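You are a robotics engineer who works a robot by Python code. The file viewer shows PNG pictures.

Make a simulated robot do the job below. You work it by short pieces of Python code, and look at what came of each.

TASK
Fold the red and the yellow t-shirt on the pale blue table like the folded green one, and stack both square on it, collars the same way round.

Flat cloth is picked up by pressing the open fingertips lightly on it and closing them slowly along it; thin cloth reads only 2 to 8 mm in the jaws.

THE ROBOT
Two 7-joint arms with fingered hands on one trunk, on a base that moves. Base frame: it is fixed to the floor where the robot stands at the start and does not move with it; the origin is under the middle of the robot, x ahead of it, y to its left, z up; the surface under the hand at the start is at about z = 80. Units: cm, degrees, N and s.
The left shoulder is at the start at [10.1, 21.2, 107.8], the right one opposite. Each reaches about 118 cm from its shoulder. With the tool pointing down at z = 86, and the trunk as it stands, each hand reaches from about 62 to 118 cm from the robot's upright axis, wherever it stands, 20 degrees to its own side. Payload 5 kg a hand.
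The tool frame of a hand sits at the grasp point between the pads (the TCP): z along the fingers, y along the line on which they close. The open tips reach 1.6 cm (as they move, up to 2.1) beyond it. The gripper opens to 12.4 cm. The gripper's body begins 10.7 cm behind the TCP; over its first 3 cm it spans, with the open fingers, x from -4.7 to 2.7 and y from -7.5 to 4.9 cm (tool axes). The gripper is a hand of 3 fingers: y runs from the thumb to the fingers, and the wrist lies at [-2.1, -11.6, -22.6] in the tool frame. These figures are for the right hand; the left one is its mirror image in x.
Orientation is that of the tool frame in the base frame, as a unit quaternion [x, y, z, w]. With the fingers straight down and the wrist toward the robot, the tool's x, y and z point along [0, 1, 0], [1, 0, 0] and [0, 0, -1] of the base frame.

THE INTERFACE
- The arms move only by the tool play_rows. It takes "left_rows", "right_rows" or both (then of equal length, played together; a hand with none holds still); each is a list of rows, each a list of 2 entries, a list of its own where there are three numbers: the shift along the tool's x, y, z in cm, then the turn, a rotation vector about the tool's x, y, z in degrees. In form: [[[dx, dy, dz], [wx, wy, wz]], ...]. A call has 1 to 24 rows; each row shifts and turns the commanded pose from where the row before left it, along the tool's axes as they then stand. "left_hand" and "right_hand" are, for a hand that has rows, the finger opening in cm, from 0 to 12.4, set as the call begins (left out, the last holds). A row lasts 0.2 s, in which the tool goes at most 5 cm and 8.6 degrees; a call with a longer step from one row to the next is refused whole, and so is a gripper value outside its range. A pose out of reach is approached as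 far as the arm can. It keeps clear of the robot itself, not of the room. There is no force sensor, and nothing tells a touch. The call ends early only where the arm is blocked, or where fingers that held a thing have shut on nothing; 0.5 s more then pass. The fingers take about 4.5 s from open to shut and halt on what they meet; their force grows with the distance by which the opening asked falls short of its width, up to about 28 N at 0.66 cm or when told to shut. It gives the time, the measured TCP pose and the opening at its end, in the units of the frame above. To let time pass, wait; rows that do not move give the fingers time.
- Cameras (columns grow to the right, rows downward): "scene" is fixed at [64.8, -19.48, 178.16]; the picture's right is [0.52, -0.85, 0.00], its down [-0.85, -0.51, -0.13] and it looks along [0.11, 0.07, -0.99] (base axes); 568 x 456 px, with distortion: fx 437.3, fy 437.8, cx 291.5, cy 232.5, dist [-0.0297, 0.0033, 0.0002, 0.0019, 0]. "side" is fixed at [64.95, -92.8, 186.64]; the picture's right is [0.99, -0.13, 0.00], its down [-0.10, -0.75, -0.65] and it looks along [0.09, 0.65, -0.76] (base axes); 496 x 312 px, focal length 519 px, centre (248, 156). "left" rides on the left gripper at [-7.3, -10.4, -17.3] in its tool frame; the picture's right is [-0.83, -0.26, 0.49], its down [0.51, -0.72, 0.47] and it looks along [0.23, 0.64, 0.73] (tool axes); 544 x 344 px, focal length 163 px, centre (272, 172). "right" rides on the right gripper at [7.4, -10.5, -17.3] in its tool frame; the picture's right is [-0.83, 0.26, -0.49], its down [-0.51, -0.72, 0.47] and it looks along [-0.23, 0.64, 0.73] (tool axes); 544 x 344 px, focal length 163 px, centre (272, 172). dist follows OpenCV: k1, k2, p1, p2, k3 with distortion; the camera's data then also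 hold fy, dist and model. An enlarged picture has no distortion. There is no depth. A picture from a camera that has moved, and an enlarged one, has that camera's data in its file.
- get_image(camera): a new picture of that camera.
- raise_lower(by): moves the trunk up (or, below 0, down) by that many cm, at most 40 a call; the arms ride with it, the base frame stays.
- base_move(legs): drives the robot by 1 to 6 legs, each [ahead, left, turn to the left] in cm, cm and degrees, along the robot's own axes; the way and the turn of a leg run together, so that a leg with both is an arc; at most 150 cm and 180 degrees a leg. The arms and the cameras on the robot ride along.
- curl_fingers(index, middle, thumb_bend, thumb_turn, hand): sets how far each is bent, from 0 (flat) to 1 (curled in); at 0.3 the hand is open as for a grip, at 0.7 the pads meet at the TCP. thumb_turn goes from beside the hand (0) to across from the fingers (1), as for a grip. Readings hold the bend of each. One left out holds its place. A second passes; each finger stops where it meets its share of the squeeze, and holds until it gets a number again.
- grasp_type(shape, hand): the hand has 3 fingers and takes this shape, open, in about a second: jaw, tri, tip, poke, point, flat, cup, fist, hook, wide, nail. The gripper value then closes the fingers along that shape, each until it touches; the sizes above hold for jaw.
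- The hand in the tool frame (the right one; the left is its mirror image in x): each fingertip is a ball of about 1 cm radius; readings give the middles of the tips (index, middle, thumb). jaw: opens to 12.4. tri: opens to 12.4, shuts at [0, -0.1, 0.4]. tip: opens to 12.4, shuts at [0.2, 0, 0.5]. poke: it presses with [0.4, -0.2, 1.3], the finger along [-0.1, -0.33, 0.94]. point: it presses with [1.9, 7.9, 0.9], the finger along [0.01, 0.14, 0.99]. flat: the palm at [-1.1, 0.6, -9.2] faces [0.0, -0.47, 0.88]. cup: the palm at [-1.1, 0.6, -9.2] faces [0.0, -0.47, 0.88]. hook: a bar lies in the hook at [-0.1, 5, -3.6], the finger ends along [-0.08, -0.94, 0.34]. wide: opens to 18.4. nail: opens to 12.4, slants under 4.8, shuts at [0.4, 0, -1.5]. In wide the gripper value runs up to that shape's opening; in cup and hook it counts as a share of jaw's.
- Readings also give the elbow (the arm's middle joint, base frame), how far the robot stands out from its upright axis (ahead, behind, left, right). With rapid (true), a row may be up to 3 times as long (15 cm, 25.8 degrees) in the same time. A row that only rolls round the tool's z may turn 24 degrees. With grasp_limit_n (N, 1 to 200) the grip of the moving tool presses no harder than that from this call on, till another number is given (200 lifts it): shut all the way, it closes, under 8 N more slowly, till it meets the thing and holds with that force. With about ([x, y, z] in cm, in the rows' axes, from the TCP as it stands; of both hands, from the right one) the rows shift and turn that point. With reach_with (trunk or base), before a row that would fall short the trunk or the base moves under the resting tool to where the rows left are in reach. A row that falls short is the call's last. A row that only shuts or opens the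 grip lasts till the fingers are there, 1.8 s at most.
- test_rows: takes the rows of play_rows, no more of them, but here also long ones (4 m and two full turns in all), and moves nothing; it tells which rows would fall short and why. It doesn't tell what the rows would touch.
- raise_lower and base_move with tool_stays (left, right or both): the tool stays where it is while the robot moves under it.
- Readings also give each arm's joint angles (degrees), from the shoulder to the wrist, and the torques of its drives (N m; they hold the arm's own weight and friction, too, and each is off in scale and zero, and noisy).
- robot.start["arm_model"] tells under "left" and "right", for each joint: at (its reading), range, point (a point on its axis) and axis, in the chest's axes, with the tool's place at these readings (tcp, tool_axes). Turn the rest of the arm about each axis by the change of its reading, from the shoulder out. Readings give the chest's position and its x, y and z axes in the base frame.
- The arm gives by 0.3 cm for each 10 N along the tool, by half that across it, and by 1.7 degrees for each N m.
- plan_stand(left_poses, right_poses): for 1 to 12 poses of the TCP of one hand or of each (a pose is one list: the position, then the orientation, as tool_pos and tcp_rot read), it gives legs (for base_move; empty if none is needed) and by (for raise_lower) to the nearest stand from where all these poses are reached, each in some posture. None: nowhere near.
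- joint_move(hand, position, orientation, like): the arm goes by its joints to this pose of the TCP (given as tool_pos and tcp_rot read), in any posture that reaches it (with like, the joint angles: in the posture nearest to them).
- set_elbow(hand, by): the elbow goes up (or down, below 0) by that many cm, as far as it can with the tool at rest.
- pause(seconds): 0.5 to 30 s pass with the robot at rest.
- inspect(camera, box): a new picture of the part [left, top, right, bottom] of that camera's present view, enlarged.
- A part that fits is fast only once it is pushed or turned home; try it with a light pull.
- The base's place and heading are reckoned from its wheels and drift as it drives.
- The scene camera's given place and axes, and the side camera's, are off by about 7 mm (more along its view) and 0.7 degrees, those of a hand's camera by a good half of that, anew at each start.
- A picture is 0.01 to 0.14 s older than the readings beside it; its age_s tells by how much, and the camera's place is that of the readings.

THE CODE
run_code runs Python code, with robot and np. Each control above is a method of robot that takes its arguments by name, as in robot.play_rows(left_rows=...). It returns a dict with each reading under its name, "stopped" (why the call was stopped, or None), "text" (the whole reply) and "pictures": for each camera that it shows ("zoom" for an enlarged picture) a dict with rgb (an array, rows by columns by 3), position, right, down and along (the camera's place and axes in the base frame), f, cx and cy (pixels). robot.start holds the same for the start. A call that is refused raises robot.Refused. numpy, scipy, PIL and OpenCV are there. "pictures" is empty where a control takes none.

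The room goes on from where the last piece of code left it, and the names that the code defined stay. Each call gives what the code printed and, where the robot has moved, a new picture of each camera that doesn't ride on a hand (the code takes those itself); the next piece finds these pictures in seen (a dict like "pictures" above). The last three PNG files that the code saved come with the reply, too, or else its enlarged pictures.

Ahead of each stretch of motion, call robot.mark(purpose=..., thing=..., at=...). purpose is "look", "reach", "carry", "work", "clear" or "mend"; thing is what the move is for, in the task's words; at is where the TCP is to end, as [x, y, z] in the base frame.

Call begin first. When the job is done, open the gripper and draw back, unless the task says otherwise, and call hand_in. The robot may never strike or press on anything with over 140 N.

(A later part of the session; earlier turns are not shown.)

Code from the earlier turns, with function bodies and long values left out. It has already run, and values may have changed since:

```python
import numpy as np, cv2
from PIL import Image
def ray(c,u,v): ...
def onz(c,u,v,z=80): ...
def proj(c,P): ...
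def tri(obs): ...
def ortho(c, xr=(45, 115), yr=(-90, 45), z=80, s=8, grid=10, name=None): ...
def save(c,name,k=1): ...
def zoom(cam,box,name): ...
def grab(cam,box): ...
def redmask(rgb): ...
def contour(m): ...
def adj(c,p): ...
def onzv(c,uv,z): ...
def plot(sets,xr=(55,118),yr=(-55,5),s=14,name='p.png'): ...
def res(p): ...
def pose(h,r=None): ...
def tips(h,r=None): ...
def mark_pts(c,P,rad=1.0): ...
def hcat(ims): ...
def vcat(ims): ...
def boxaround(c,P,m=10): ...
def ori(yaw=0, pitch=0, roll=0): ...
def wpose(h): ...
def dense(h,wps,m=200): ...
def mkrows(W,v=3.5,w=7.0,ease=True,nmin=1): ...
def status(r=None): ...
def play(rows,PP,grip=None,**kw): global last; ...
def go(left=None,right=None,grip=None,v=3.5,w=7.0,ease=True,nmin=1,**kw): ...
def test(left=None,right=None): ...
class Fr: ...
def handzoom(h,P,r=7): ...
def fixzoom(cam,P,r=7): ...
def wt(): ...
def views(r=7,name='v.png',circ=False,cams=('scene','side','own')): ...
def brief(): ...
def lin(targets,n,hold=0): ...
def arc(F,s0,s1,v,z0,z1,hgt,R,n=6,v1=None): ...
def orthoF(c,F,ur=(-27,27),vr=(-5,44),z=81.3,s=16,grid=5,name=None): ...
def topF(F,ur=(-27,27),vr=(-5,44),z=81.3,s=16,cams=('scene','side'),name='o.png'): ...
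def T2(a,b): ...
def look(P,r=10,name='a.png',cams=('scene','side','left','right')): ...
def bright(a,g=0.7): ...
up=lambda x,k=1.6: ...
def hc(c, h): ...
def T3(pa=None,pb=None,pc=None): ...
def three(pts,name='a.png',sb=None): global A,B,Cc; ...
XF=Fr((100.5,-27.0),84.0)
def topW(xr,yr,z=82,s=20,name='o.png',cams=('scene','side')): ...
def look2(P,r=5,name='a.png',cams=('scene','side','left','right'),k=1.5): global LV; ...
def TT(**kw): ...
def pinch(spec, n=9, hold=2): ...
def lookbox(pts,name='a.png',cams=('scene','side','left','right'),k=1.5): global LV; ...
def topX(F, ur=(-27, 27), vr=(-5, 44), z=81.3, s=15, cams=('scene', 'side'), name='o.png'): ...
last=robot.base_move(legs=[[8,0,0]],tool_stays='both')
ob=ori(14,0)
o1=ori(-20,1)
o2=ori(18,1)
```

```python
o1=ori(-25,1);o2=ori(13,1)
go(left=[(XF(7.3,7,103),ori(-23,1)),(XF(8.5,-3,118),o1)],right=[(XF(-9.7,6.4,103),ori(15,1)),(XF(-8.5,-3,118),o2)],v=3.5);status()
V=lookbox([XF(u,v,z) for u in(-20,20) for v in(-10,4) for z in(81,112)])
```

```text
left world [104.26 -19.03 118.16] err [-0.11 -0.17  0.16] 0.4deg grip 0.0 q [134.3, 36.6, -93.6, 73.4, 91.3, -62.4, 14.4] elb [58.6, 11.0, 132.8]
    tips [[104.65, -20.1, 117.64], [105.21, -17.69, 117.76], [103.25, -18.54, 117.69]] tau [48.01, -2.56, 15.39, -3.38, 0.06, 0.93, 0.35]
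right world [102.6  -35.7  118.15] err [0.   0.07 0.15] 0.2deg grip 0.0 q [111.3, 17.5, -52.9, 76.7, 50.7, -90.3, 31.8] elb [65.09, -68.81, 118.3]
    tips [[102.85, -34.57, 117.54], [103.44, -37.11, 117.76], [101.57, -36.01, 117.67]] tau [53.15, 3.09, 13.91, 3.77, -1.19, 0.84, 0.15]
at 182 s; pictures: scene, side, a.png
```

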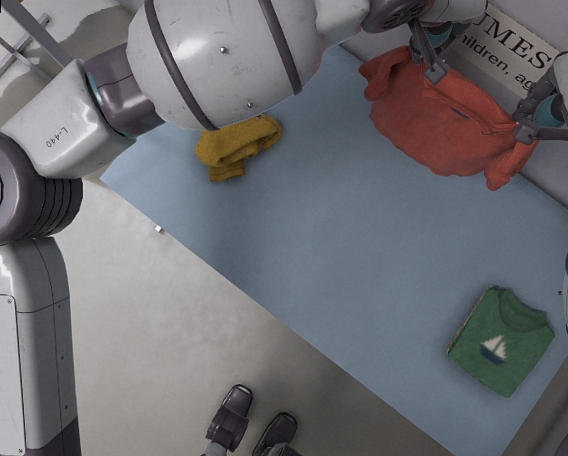

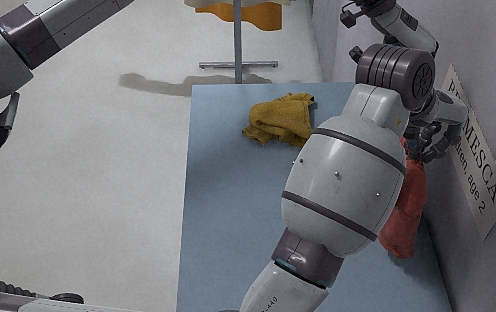

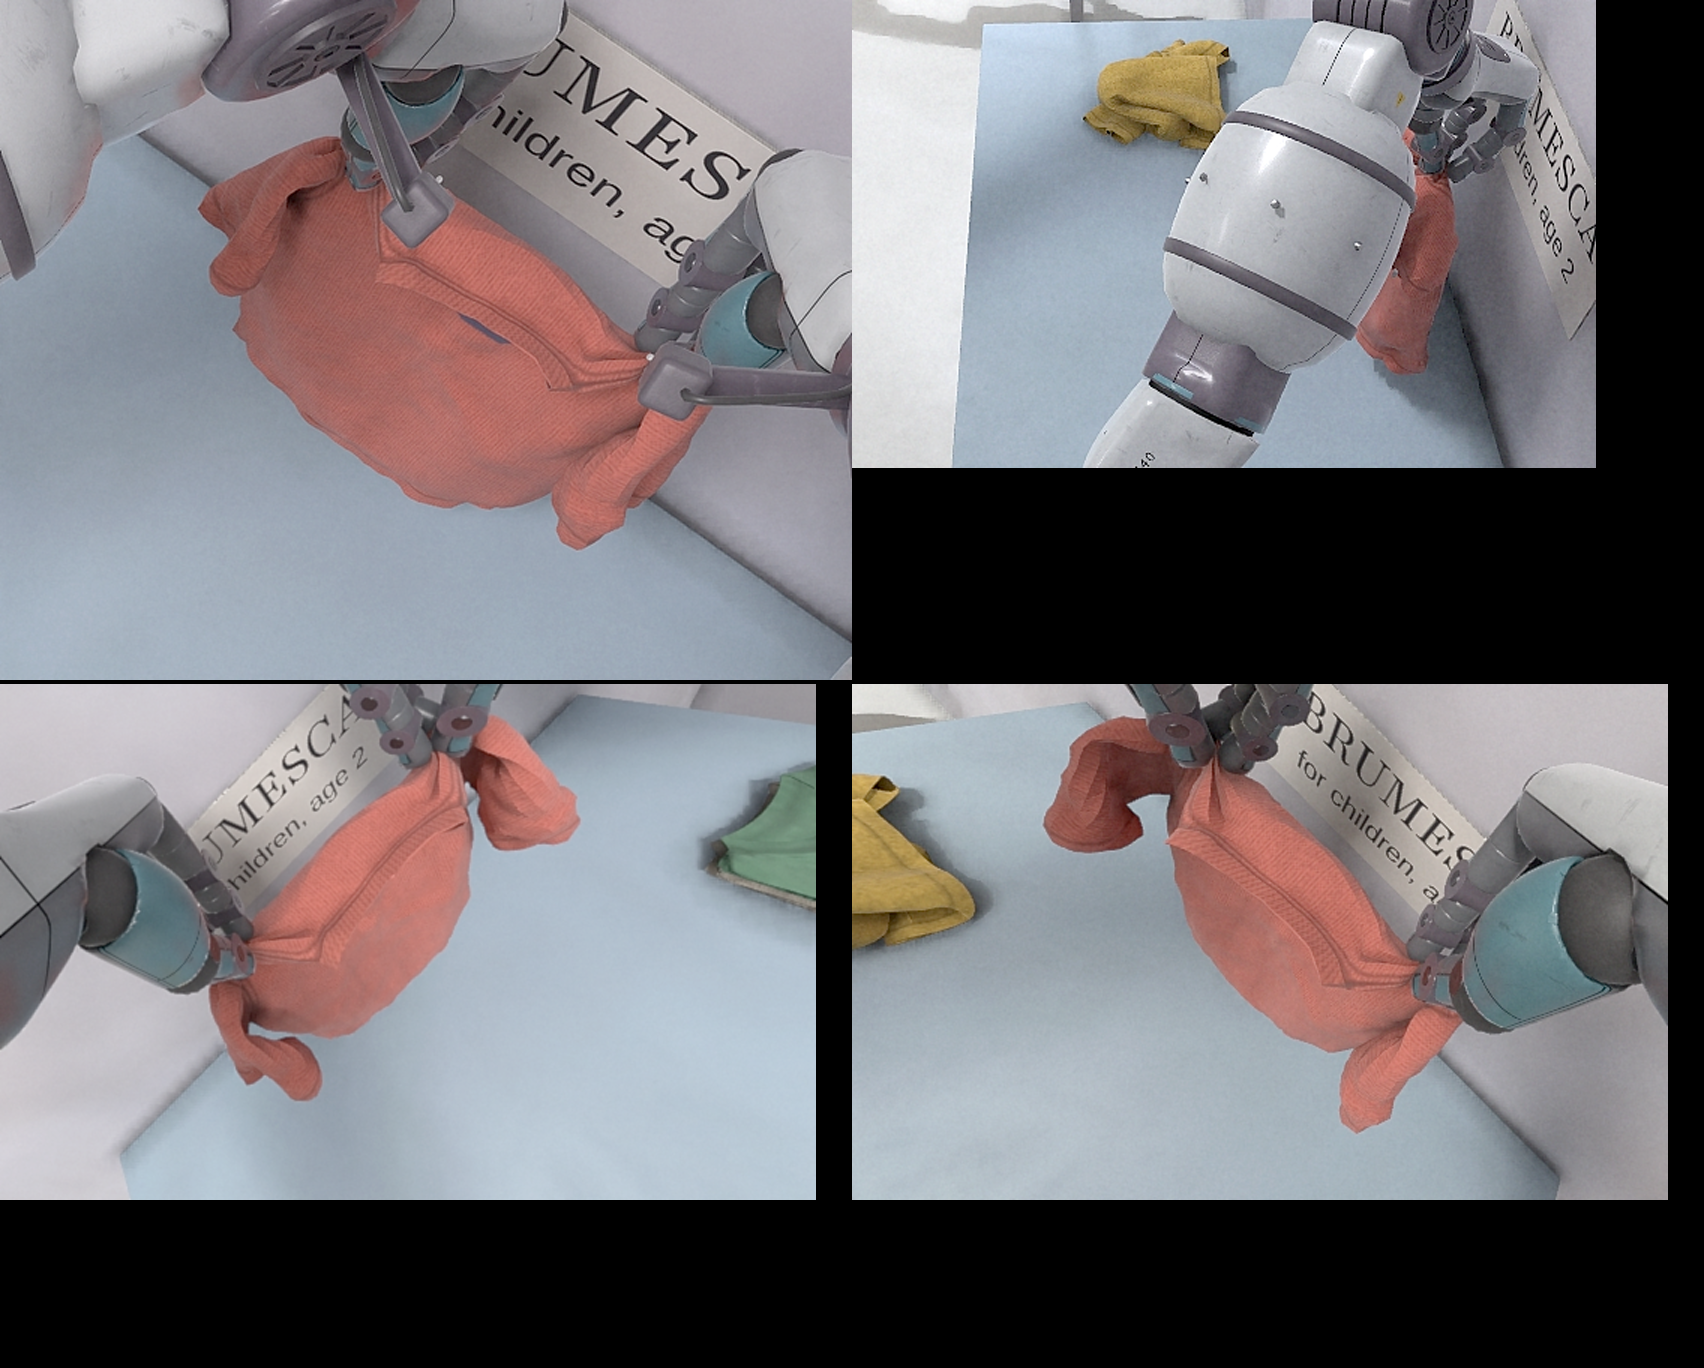

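```python
o1=ori(-58,1);o2=ori(46,1)
go(left=[(XF(8.8,-3,123),o1)],right=[(XF(-8.8,-3,123),o2)],v=2.0,w=6);status()
V=lookbox([XF(u,v,z) for u in(-20,20) for v in(-10,4) for z in(81,118)])
```

```text
left world [104.37 -18.73 123.15] err [-0.03 -0.17  0.15] 0.2deg grip 0.0 q [131.6, 30.8, -82.9, 55.0, 111.1, -75.2, -31.6] elb [61.22, 6.71, 132.09]
    tips [[104.2, -19.94, 122.52], [105.9, -18.13, 122.74], [103.72, -17.93, 122.65]] tau [51.4, -0.79, 11.93, -1.88, 0.47, 0.54, 0.16]
right world [102.58 -35.91 123.17] err [0.02 0.16 0.17] 0.3deg grip 0.0 q [114.8, 16.2, -47.6, 65.9, 69.7, -87.3, -4.6] elb [65.5, -67.89, 121.3]
    tips [[102.19, -34.83, 122.56], [104.04, -36.64, 122.78], [101.88, -36.73, 122.69]] tau [54.09, 3.75, 13.5, 5.45, -0.53, 0.34, 0.12]
at 186 s; pictures: scene, side, a.png
```

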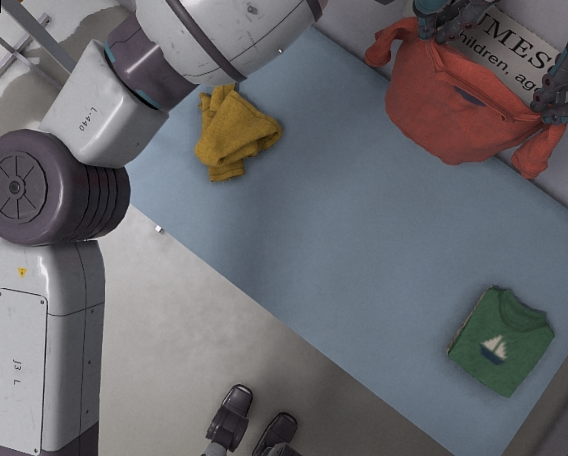

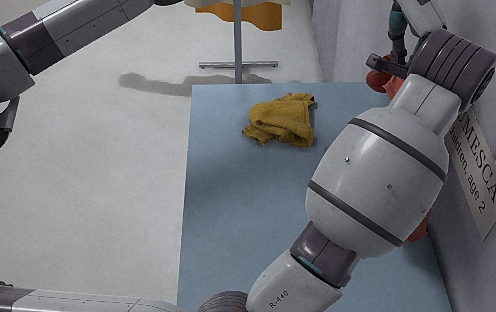

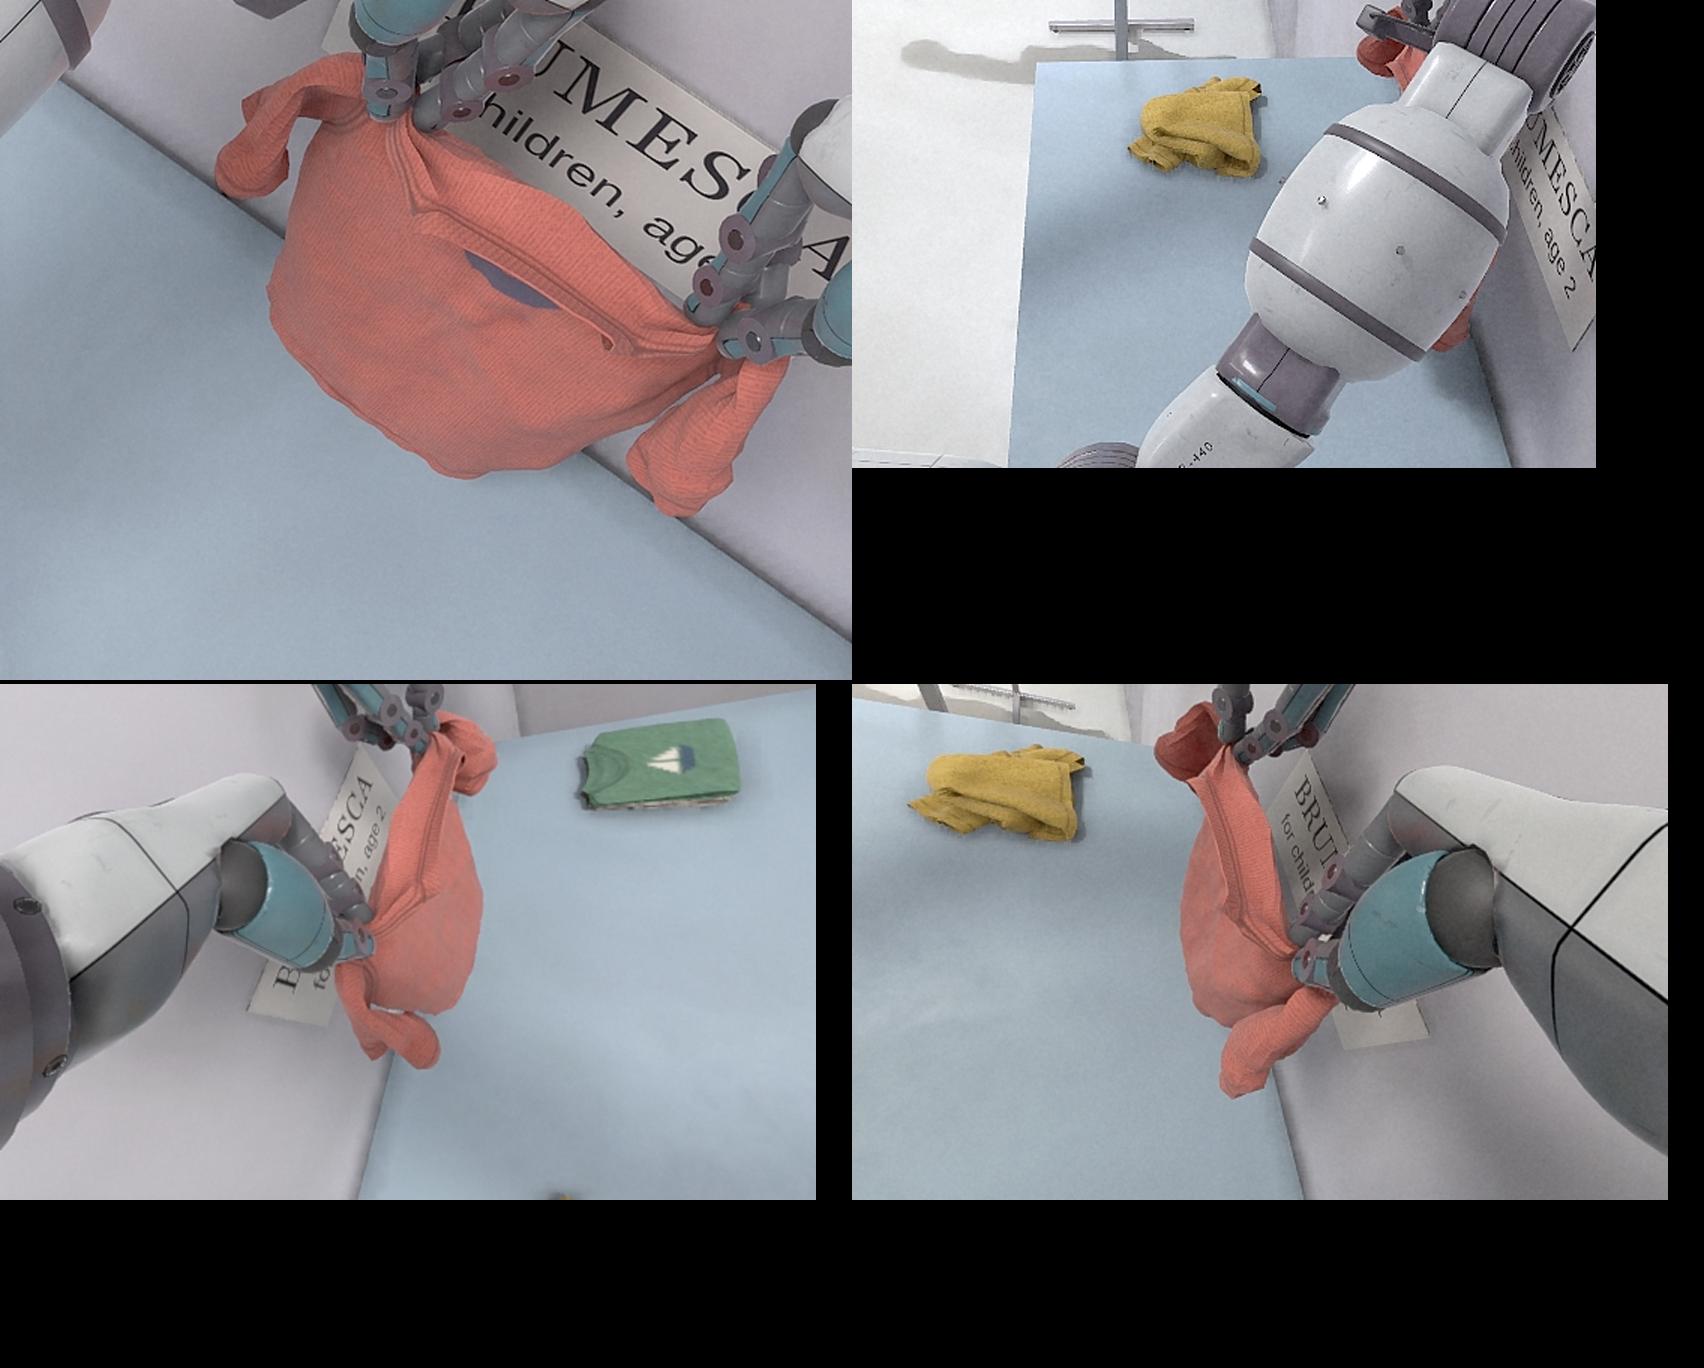

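```python
robot.mark(purpose='mend',thing='red t-shirt, lay it flat',at=XF(8.6,32,83.3).tolist())
pth=[(-2.5,118,40),(6,109,40),(18,97.3,40),(27,88.5,36),(32,83.2,19)]
go(left=[(XF(8.7,v,z),ori(-6-t-(12 if t>30 else 0),1)) for v,z,t in pth],right=[(XF(-8.7,v,z),ori(-6+t+(12 if t>30 else 0),1)) for v,z,t in pth],v=3.0);status()
topX(XF,vr=(-8,42),ur=(-27,27))
V=lookbox([XF(u,v,81) for u in(-24,24) for v in(15,42)],cams=('left','right'))
```

```text
left world [ 69.56 -15.15  83.34] err [-0.02 -0.15  0.14] 0.3deg grip 0.0 q [101.9, 68.6, -95.7, 131.2, 40.8, -52.1, 53.8] elb [39.5, 28.71, 115.8]
    tips [[70.07, -16.26, 82.71], [70.52, -13.82, 82.94], [68.72, -14.71, 82.95]] tau [27.7, 7.76, 12.87, 3.92, -0.39, 0.61, 0.32]
right world [ 67.81 -32.2   83.37] err [0.04 0.11 0.17] 0.3deg grip 0.0 q [67.1, 29.3, -60.8, 130.0, 18.8, -96.3, 57.6] elb [47.0, -77.6, 89.4]
    tips [[68.06, -31.07, 82.76], [68.65, -33.61, 82.97], [66.78, -32.51, 82.89]] tau [30.61, 5.27, 11.72, 8.51, -1.38, 0.21, 0.06]
at 191 s; pictures: scene, side, o.png, a.png
```

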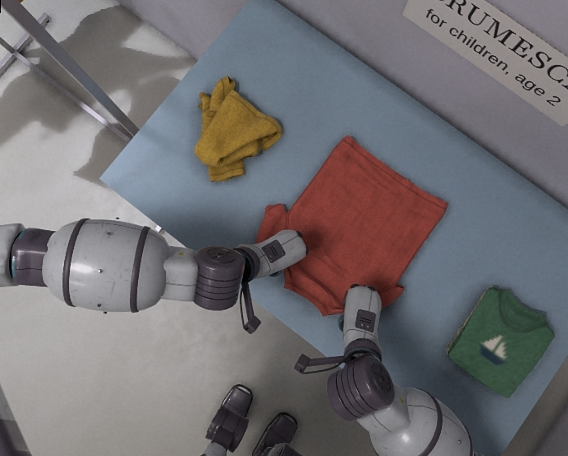

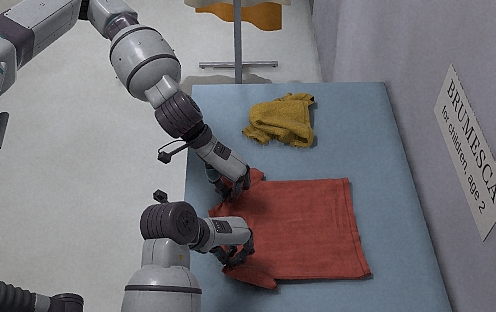

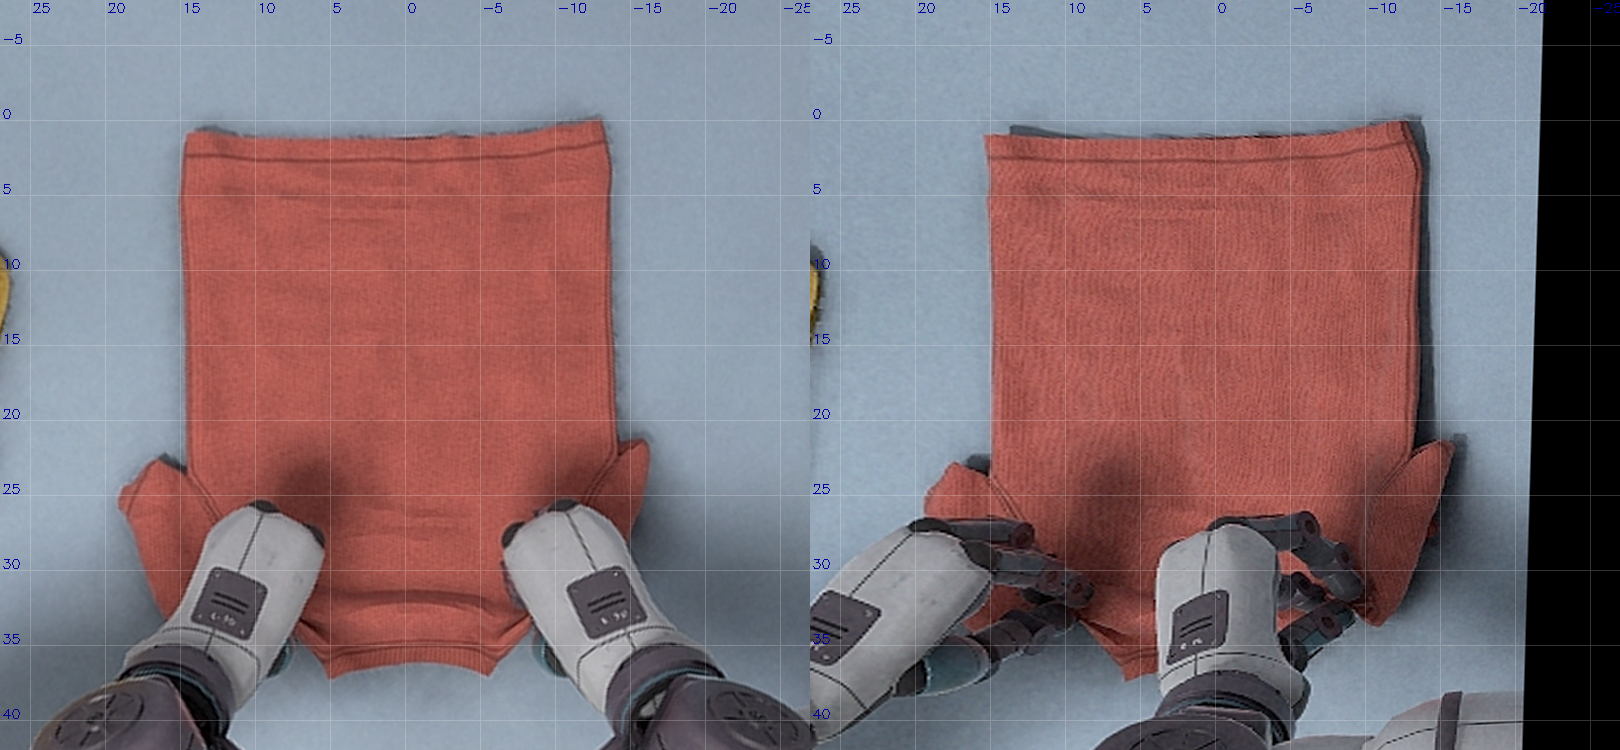

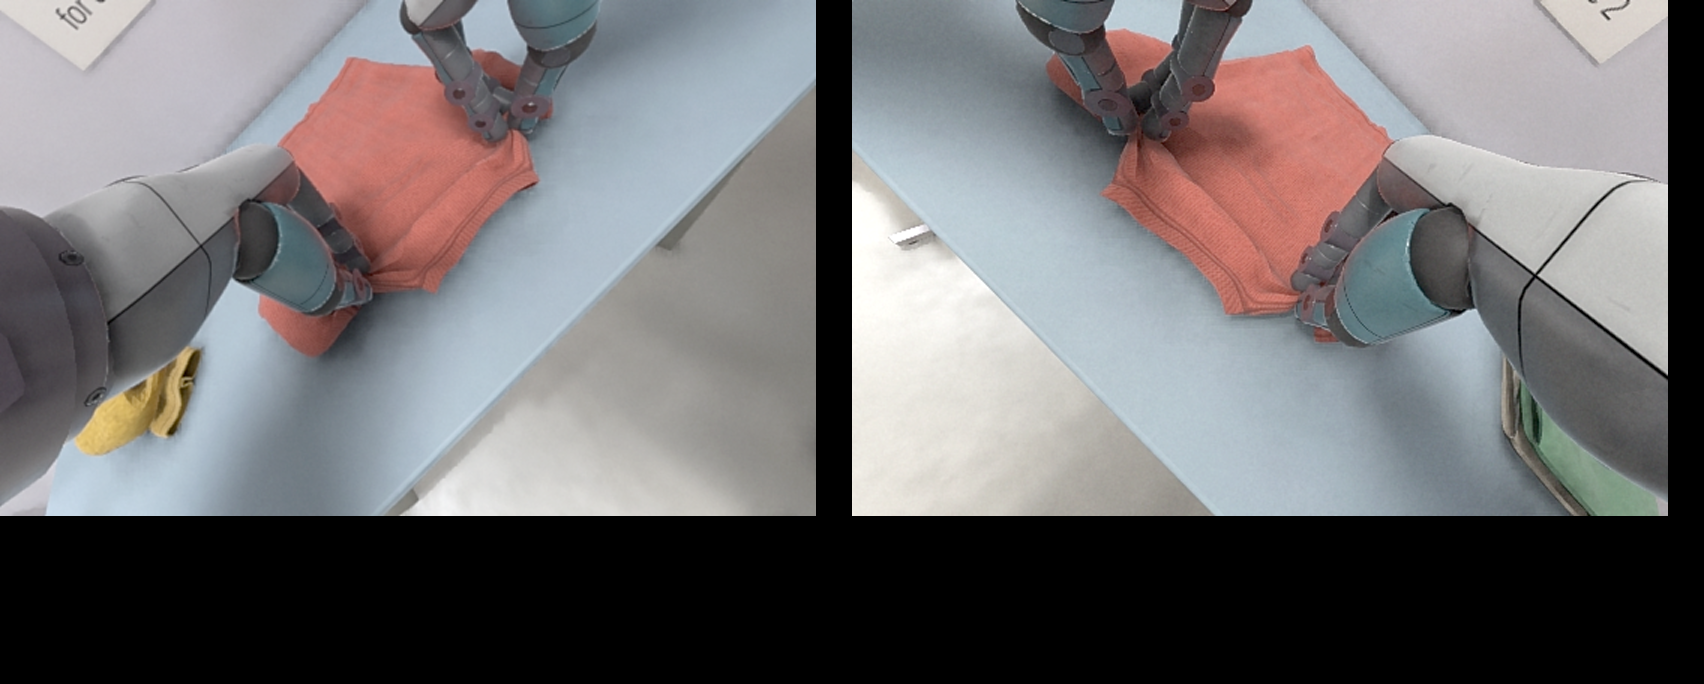

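```python
robot.mark(purpose='clear',thing='red t-shirt',at=XF(9.5,33.5,88).tolist())
def unpinch(spec,w=4.6,n=8):
    T={}
    for h,(s,dz) in spec.items():
        p,R=wpose(h);d=R.apply([0,1,0]);d[2]=0;d/=np.linalg.norm(d);T[h]=(p+s*d+[0,0,dz],R)
    play(*lin(T,n),grip={h:w for h in spec})
unpinch({'left':(-2.0,0.3),'right':(-2.0,0.3)})
go(left=[(XF(9.6,34,87),ori(-28)),(XF(13,35,93),ori(-50))],right=[(XF(-9.6,34,87),ori(16)),(XF(-13,35,93),ori(45))],v=3.0)
print(last['right_elbow'])
last=robot.set_elbow(hand='right',by=15);status()
topX(XF,vr=(-4,44),ur=(-27,27))
V=lookbox([XF(u,v,81) for u in(-24,24) for v in(15,42)],cams=('left','right'))
```

```text
[47.9, -85.1, 96.61]
left world [ 66.95 -10.63  93.12] err [-0.1  -0.22  0.12] 0.6deg grip 4.6 q [111.3, 78.6, -91.6, 130.8, 79.9, -47.3, 4.9] elb [32.5, 31.81, 120.4]
    tips [[68.44, -13.7, 92.69], [70.31, -12.16, 92.64], [64.75, -8.08, 92.68]] tau [24.4, 4.07, 13.8, 1.43, 0.32, 1.01, 0.29]
right world [ 64.35 -36.17  93.16] err [0.02 0.1  0.16] 0.3deg grip 4.72 q [100.3, 48.0, -80.4, 136.6, 53.5, -68.6, 44.9] elb [51.61, -90.11, 111.91]
    tips [[66.13, -33.26, 92.65], [67.78, -34.93, 92.77], [61.91, -38.52, 92.76]] tau [32.51, 6.68, 15.21, 2.83, -1.02, 0.65, 0.18]
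at 196 s; pictures: scene, side, o.png, a.png
```

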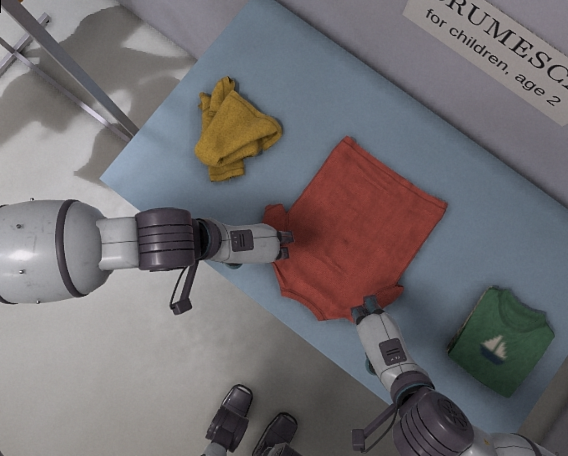

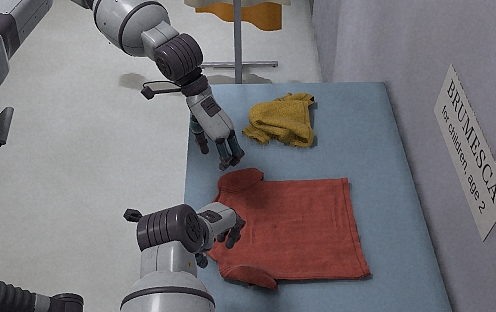

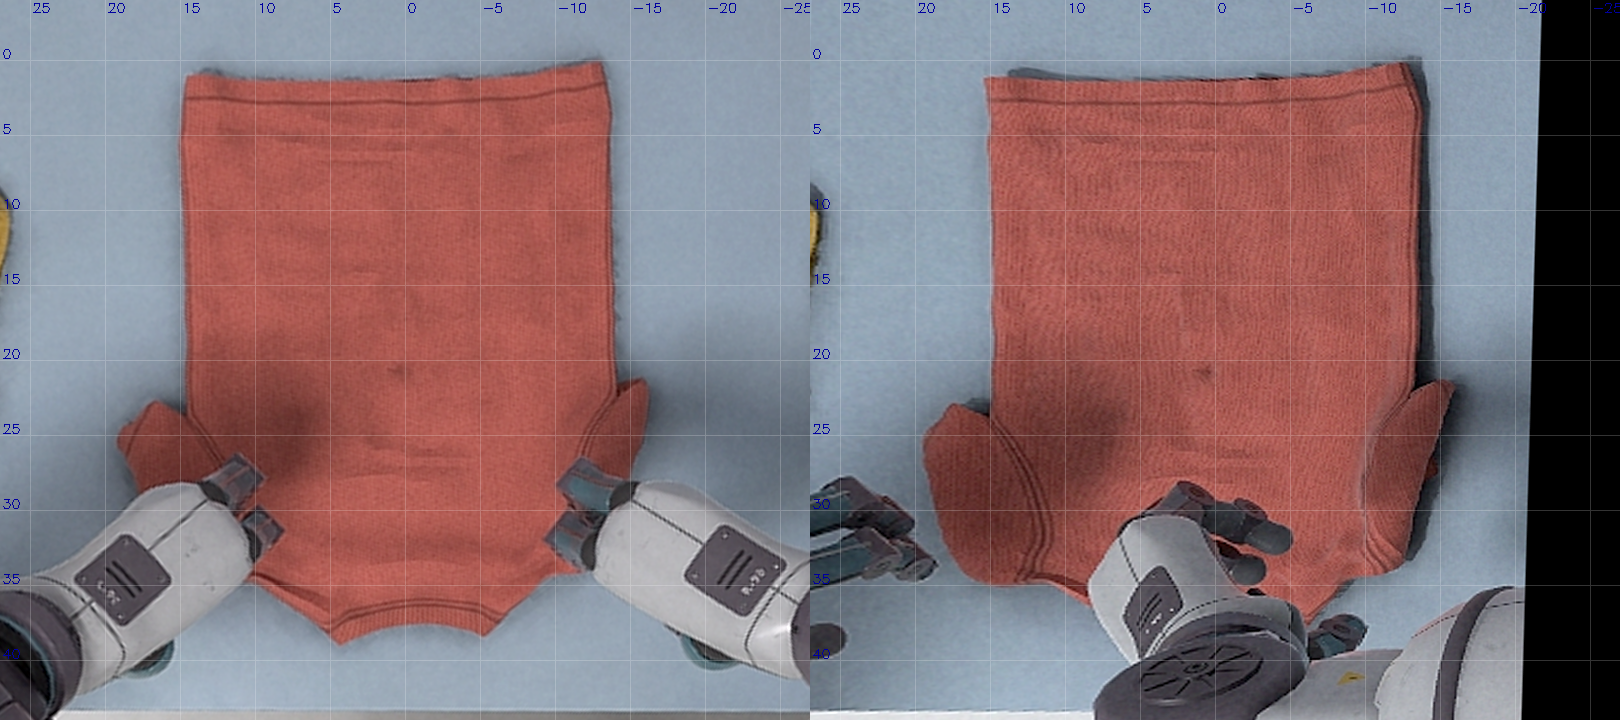

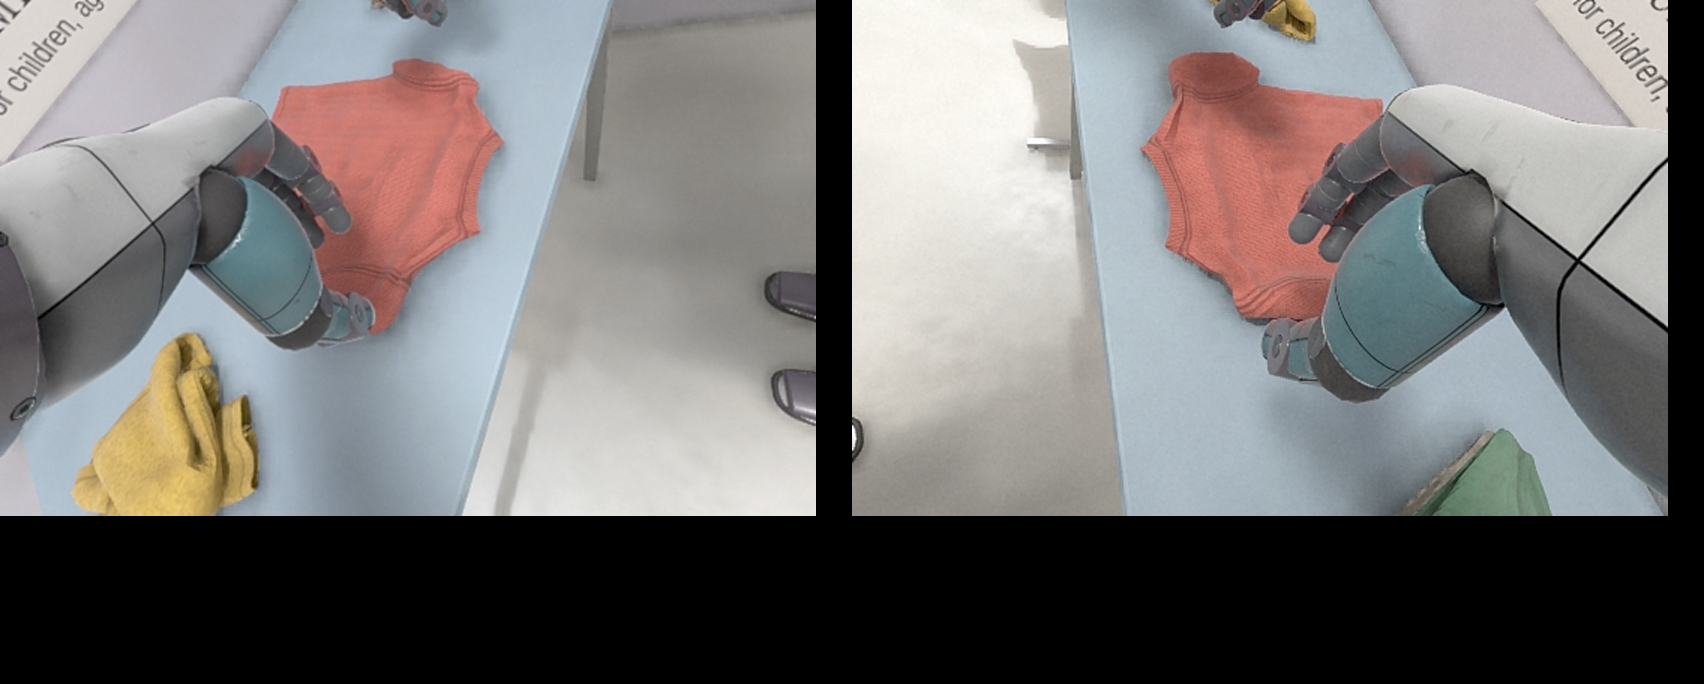

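```python
a=fixzoom('side',XF(-14,28,81.5),7);b=fixzoom('side',XF(16,28,81.5),7);c=fixzoom('scene',XF(-14,28,81.5),7);d=fixzoom('scene',XF(16,28,81.5),7)
e=handzoom('left',XF(-14,28,81.5),7);f=handzoom('right',XF(16,28,81.5),7)
Image.fromarray(vcat([hcat([up(a['rgb'],1.6),up(b['rgb'],1.6)]),hcat([up(c['rgb'],1.4),up(d['rgb'],1.4)]),hcat([up(e['rgb'],1.4),up(f['rgb'],1.4)])])).save('a.png')
```

```text
at 196 s; pictures: a.png
```

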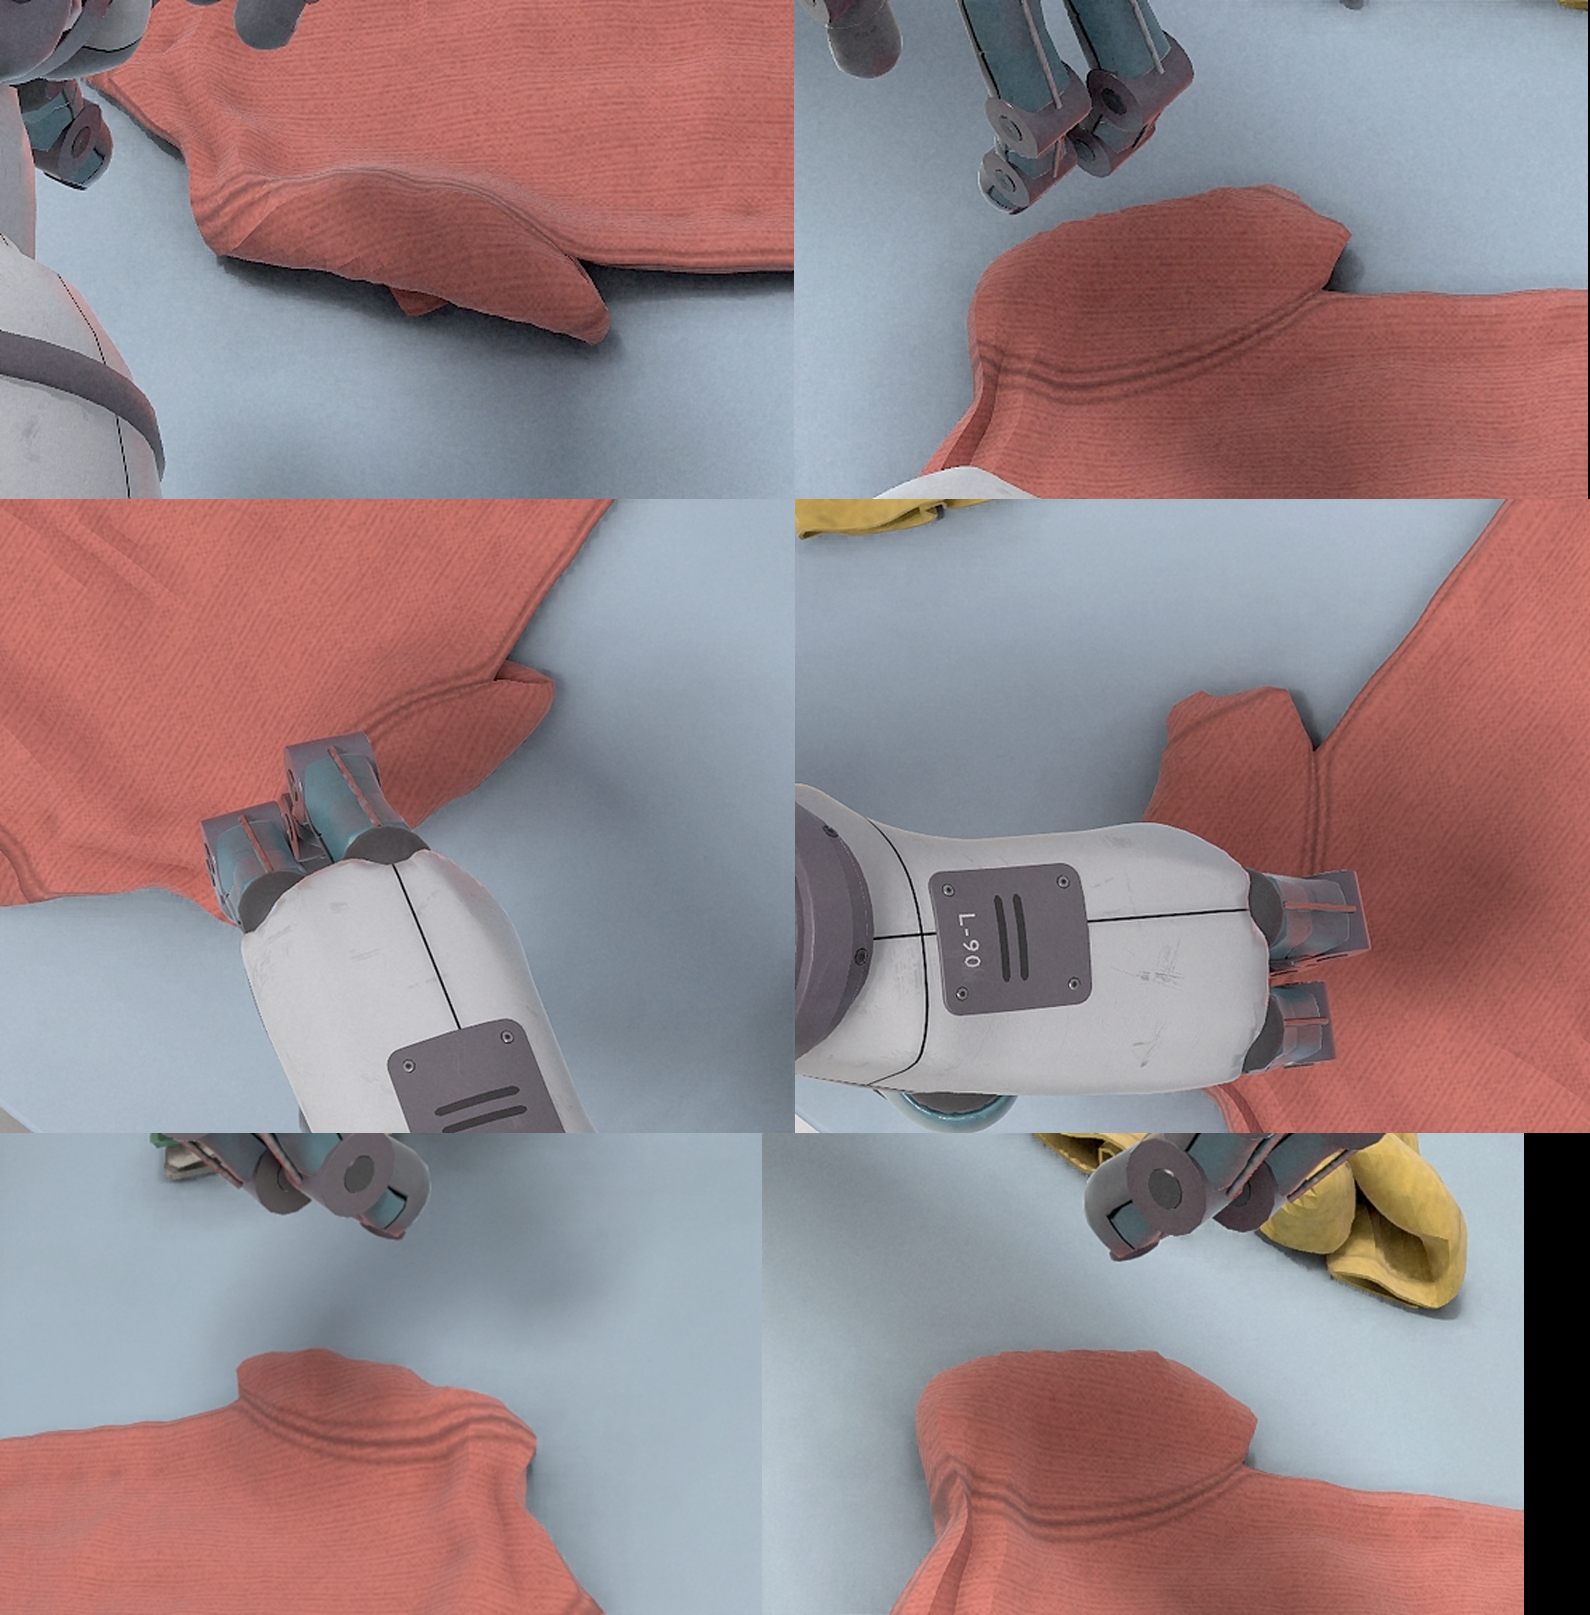

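```python
oL=ori(-96,0);oR=ori(84,1)
test(left=[(XF(0,31,92),ori(-75)),(XF(-13.2,28.5,87),oL),(XF(-13.2,28.5,83),oL),(XF(-20,28.5,82),oL),(XF(0,28.5,86),oL)],right=[(XF(-15,16,93),ori(65)),(XF(-11.6,3.4,86),oR),(XF(-11.6,3.4,82),oR),(XF(-11.6,3.4,82),oR),(XF(-4,3.4,83),oR)])
robot.mark(purpose='reach',thing='red t-shirt, right sleeve and hem corner',at=XF(-13.2,28.5,83).tolist())
go(left=[(XF(6,33,93),ori(-65)),(XF(-7,30,91),ori(-88)),(XF(-13.2,28.7,87.3),oL)],right=[(XF(-15,20,93),ori(62)),(XF(-13,8,90),ori(78)),(XF(-11.6,3.3,85),oR)],v=3.4,grip={'left':4.0,'right':4.4});status()
views(r=8,cams=('side','own','other'),circ=True)
topX(XF,vr=(-4,44),ur=(-27,20))
```

```text
every row is in reach
left fingertips at the last pose, as now bent (base frame): [[71.7, -28.0, 85.6], [74.2, -28.3, 85.6], [73.3, -21.5, 85.7]]
right fingertips at the last pose, as now bent (base frame): [[96.4, -27.8, 82.7], [98.8, -28.1, 82.8], [96.5, -34.6, 82.7]]
left world [ 70.63 -37.32  87.37] err [ 0.05 -0.19  0.07] 0.4deg grip 3.88 q [109.2, 40.5, -93.8, 110.8, 98.3, -50.6, -31.5] elb [57.68, 13.69, 115.69]
    tips [[69.58, -40.12, 86.84], [71.89, -40.45, 86.82], [70.98, -34.2, 86.98]] tau [39.27, 2.22, 15.79, 2.14, 0.82, 0.76, 0.27]
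right world [ 95.98 -38.19  85.14] err [-0.03  0.    0.14] 0.4deg grip 4.56 q [100.2, 27.8, -75.9, 69.6, 101.8, -63.3, -51.3] elb [60.7, -76.19, 109.2]
    tips [[95.57, -34.95, 84.69], [97.82, -35.15, 84.86], [95.73, -41.48, 84.79]] tau [51.83, 4.35, 15.62, 4.46, 0.61, 0.35, 0.2]
at 199 s; pictures: scene, side, v.png, o.png
```

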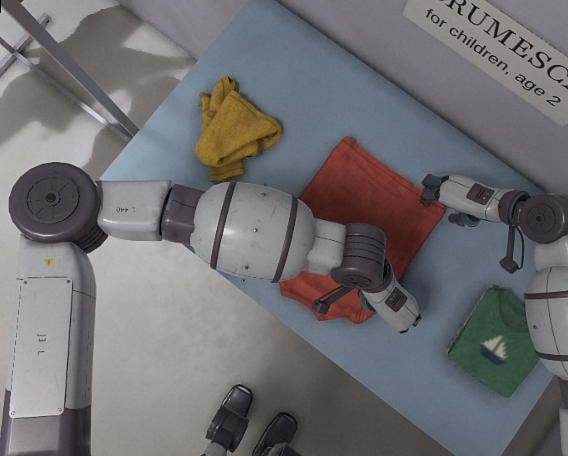

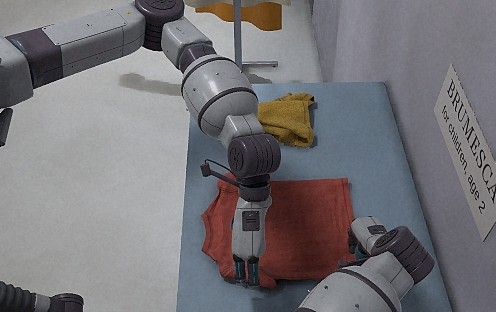

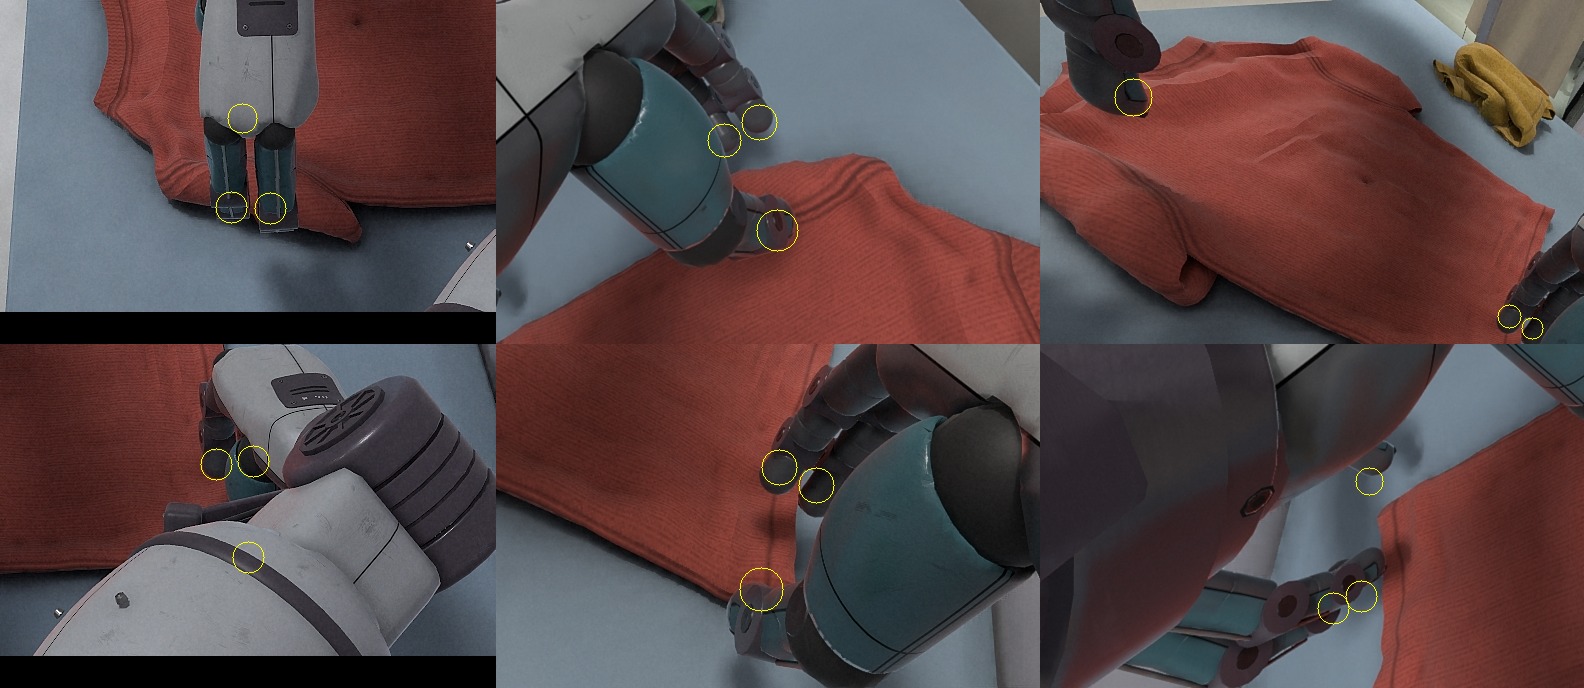

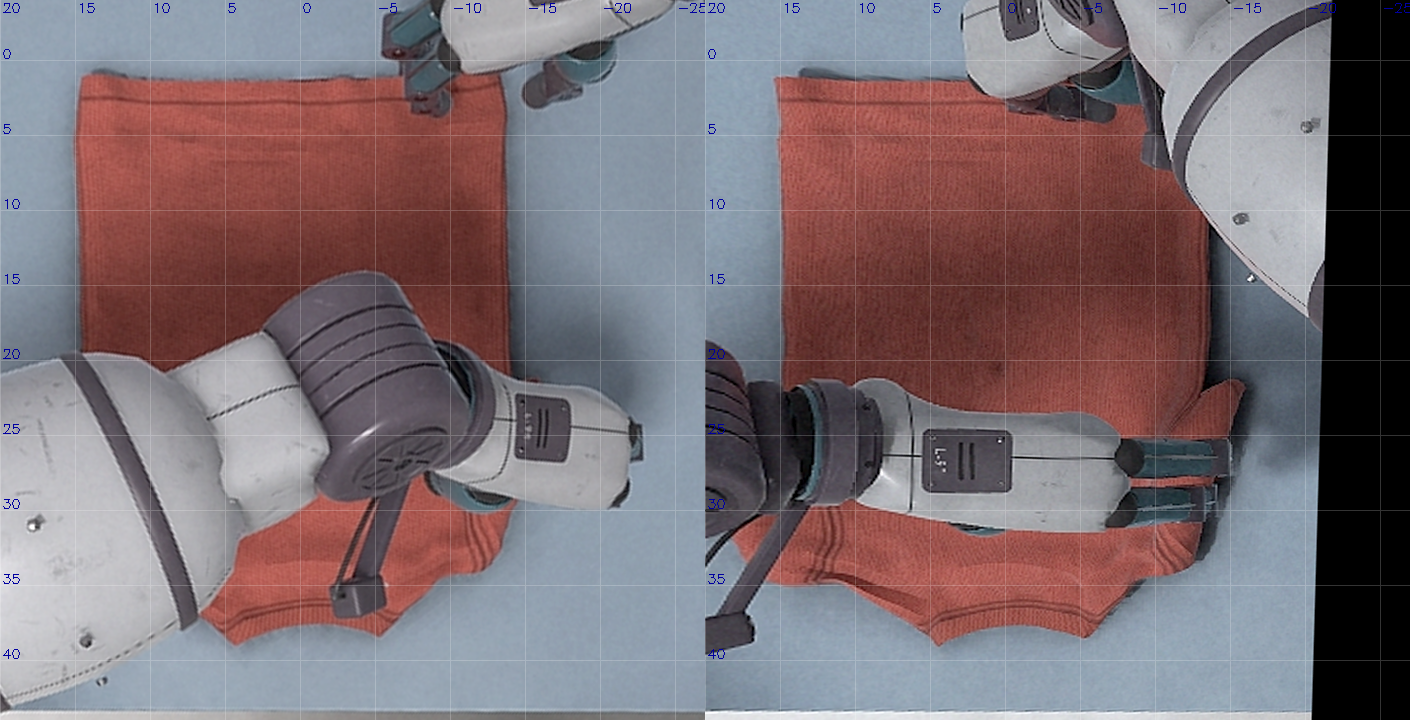

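```python
go(left=[(XF(-13.5,28.7,83.4),oL)],right=[(XF(-11.5,3.7,81.75),oR)],v=1.2);brief()
pinch({'left':(-0.7,0),'right':(1.7,-0.05)})
robot.mark(purpose='work',thing='red t-shirt, right side fold',at=XF(-3,28.7,85).tolist())
go(left=[(XF(-13.6,28.7,86),oL),(XF(-13.6,28.7,89.5),oL)],right=[(XF(-9.8,3.7,82.8),oR),(XF(-9.6,3.7,83.6),oR)],v=1.5);status()
views(r=9,cams=('scene','side','other'))
```

```text
l z 83.40 err [-0.01 -0.11  0.03] rot [ 0.2 -0.  -0.4] g 3.88 [[-0.76, 2.89, 0.52], [1.57, 2.99, 0.53], [0.04, -3.14, 0.4]] [40.25, 2.77, 15.33, 3.02, 0.8, 0.8, 0.3]
r z 81.75 err [ 0.04 -0.01  0.18] rot [ 0.1  0.  -0.2] g 4.56 [[0.77, 3.17, 0.5], [-1.49, 3.22, 0.33], [-0.12, -3.3, 0.3]] [50.34, 5.66, 16.26, 4.2, 0.57, 0.28, 0.32]
l z 83.40 err [ 0.06 -0.12  0.05] rot [ 0.2 -0.  -0.4] g 0.0 [[-1.03, 0.54, 0.67], [1.73, -0.07, 0.38], [0.0, -1.33, 0.6]] [39.62, 2.09, 15.37, 2.78, 0.95, 0.64, 0.26]
r z 81.70 err [-0.01  0.08  0.25] rot [ 0.1  0.  -0.2] g 0.0 [[0.92, 0.56, 0.62], [-1.65, 0.36, 0.49], [-0.03, -1.24, 0.51]] [49.37, 4.15, 14.79, 3.71, 0.43, 0.03, 0.11]
left world [ 70.63 -37.64  89.47] err [ 0.09 -0.11 -0.03] 0.4deg grip 0.0 q [110.4, 40.4, -92.5, 111.6, 98.9, -52.0, -30.3] elb [57.81, 13.62, 116.4]
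    tips [[69.55, -38.07, 88.8], [72.07, -37.85, 88.95], [70.64, -36.32, 89.01]] tau [39.82, 1.33, 15.99, 2.23, 1.24, 0.57, 0.36]
right world [ 95.82 -36.14  83.78] err [0.   0.02 0.18] 0.2deg grip 0.0 q [99.7, 26.0, -76.5, 68.8, 101.1, -62.2, -51.1] elb [61.11, -74.9, 108.49]
    tips [[94.85, -35.6, 83.3], [97.41, -35.82, 83.39], [95.97, -37.19, 83.34]] tau [52.34, 3.68, 16.02, 3.76, 0.52, 0.4, 0.18]
at 205 s; pictures: scene, side, v.png
```

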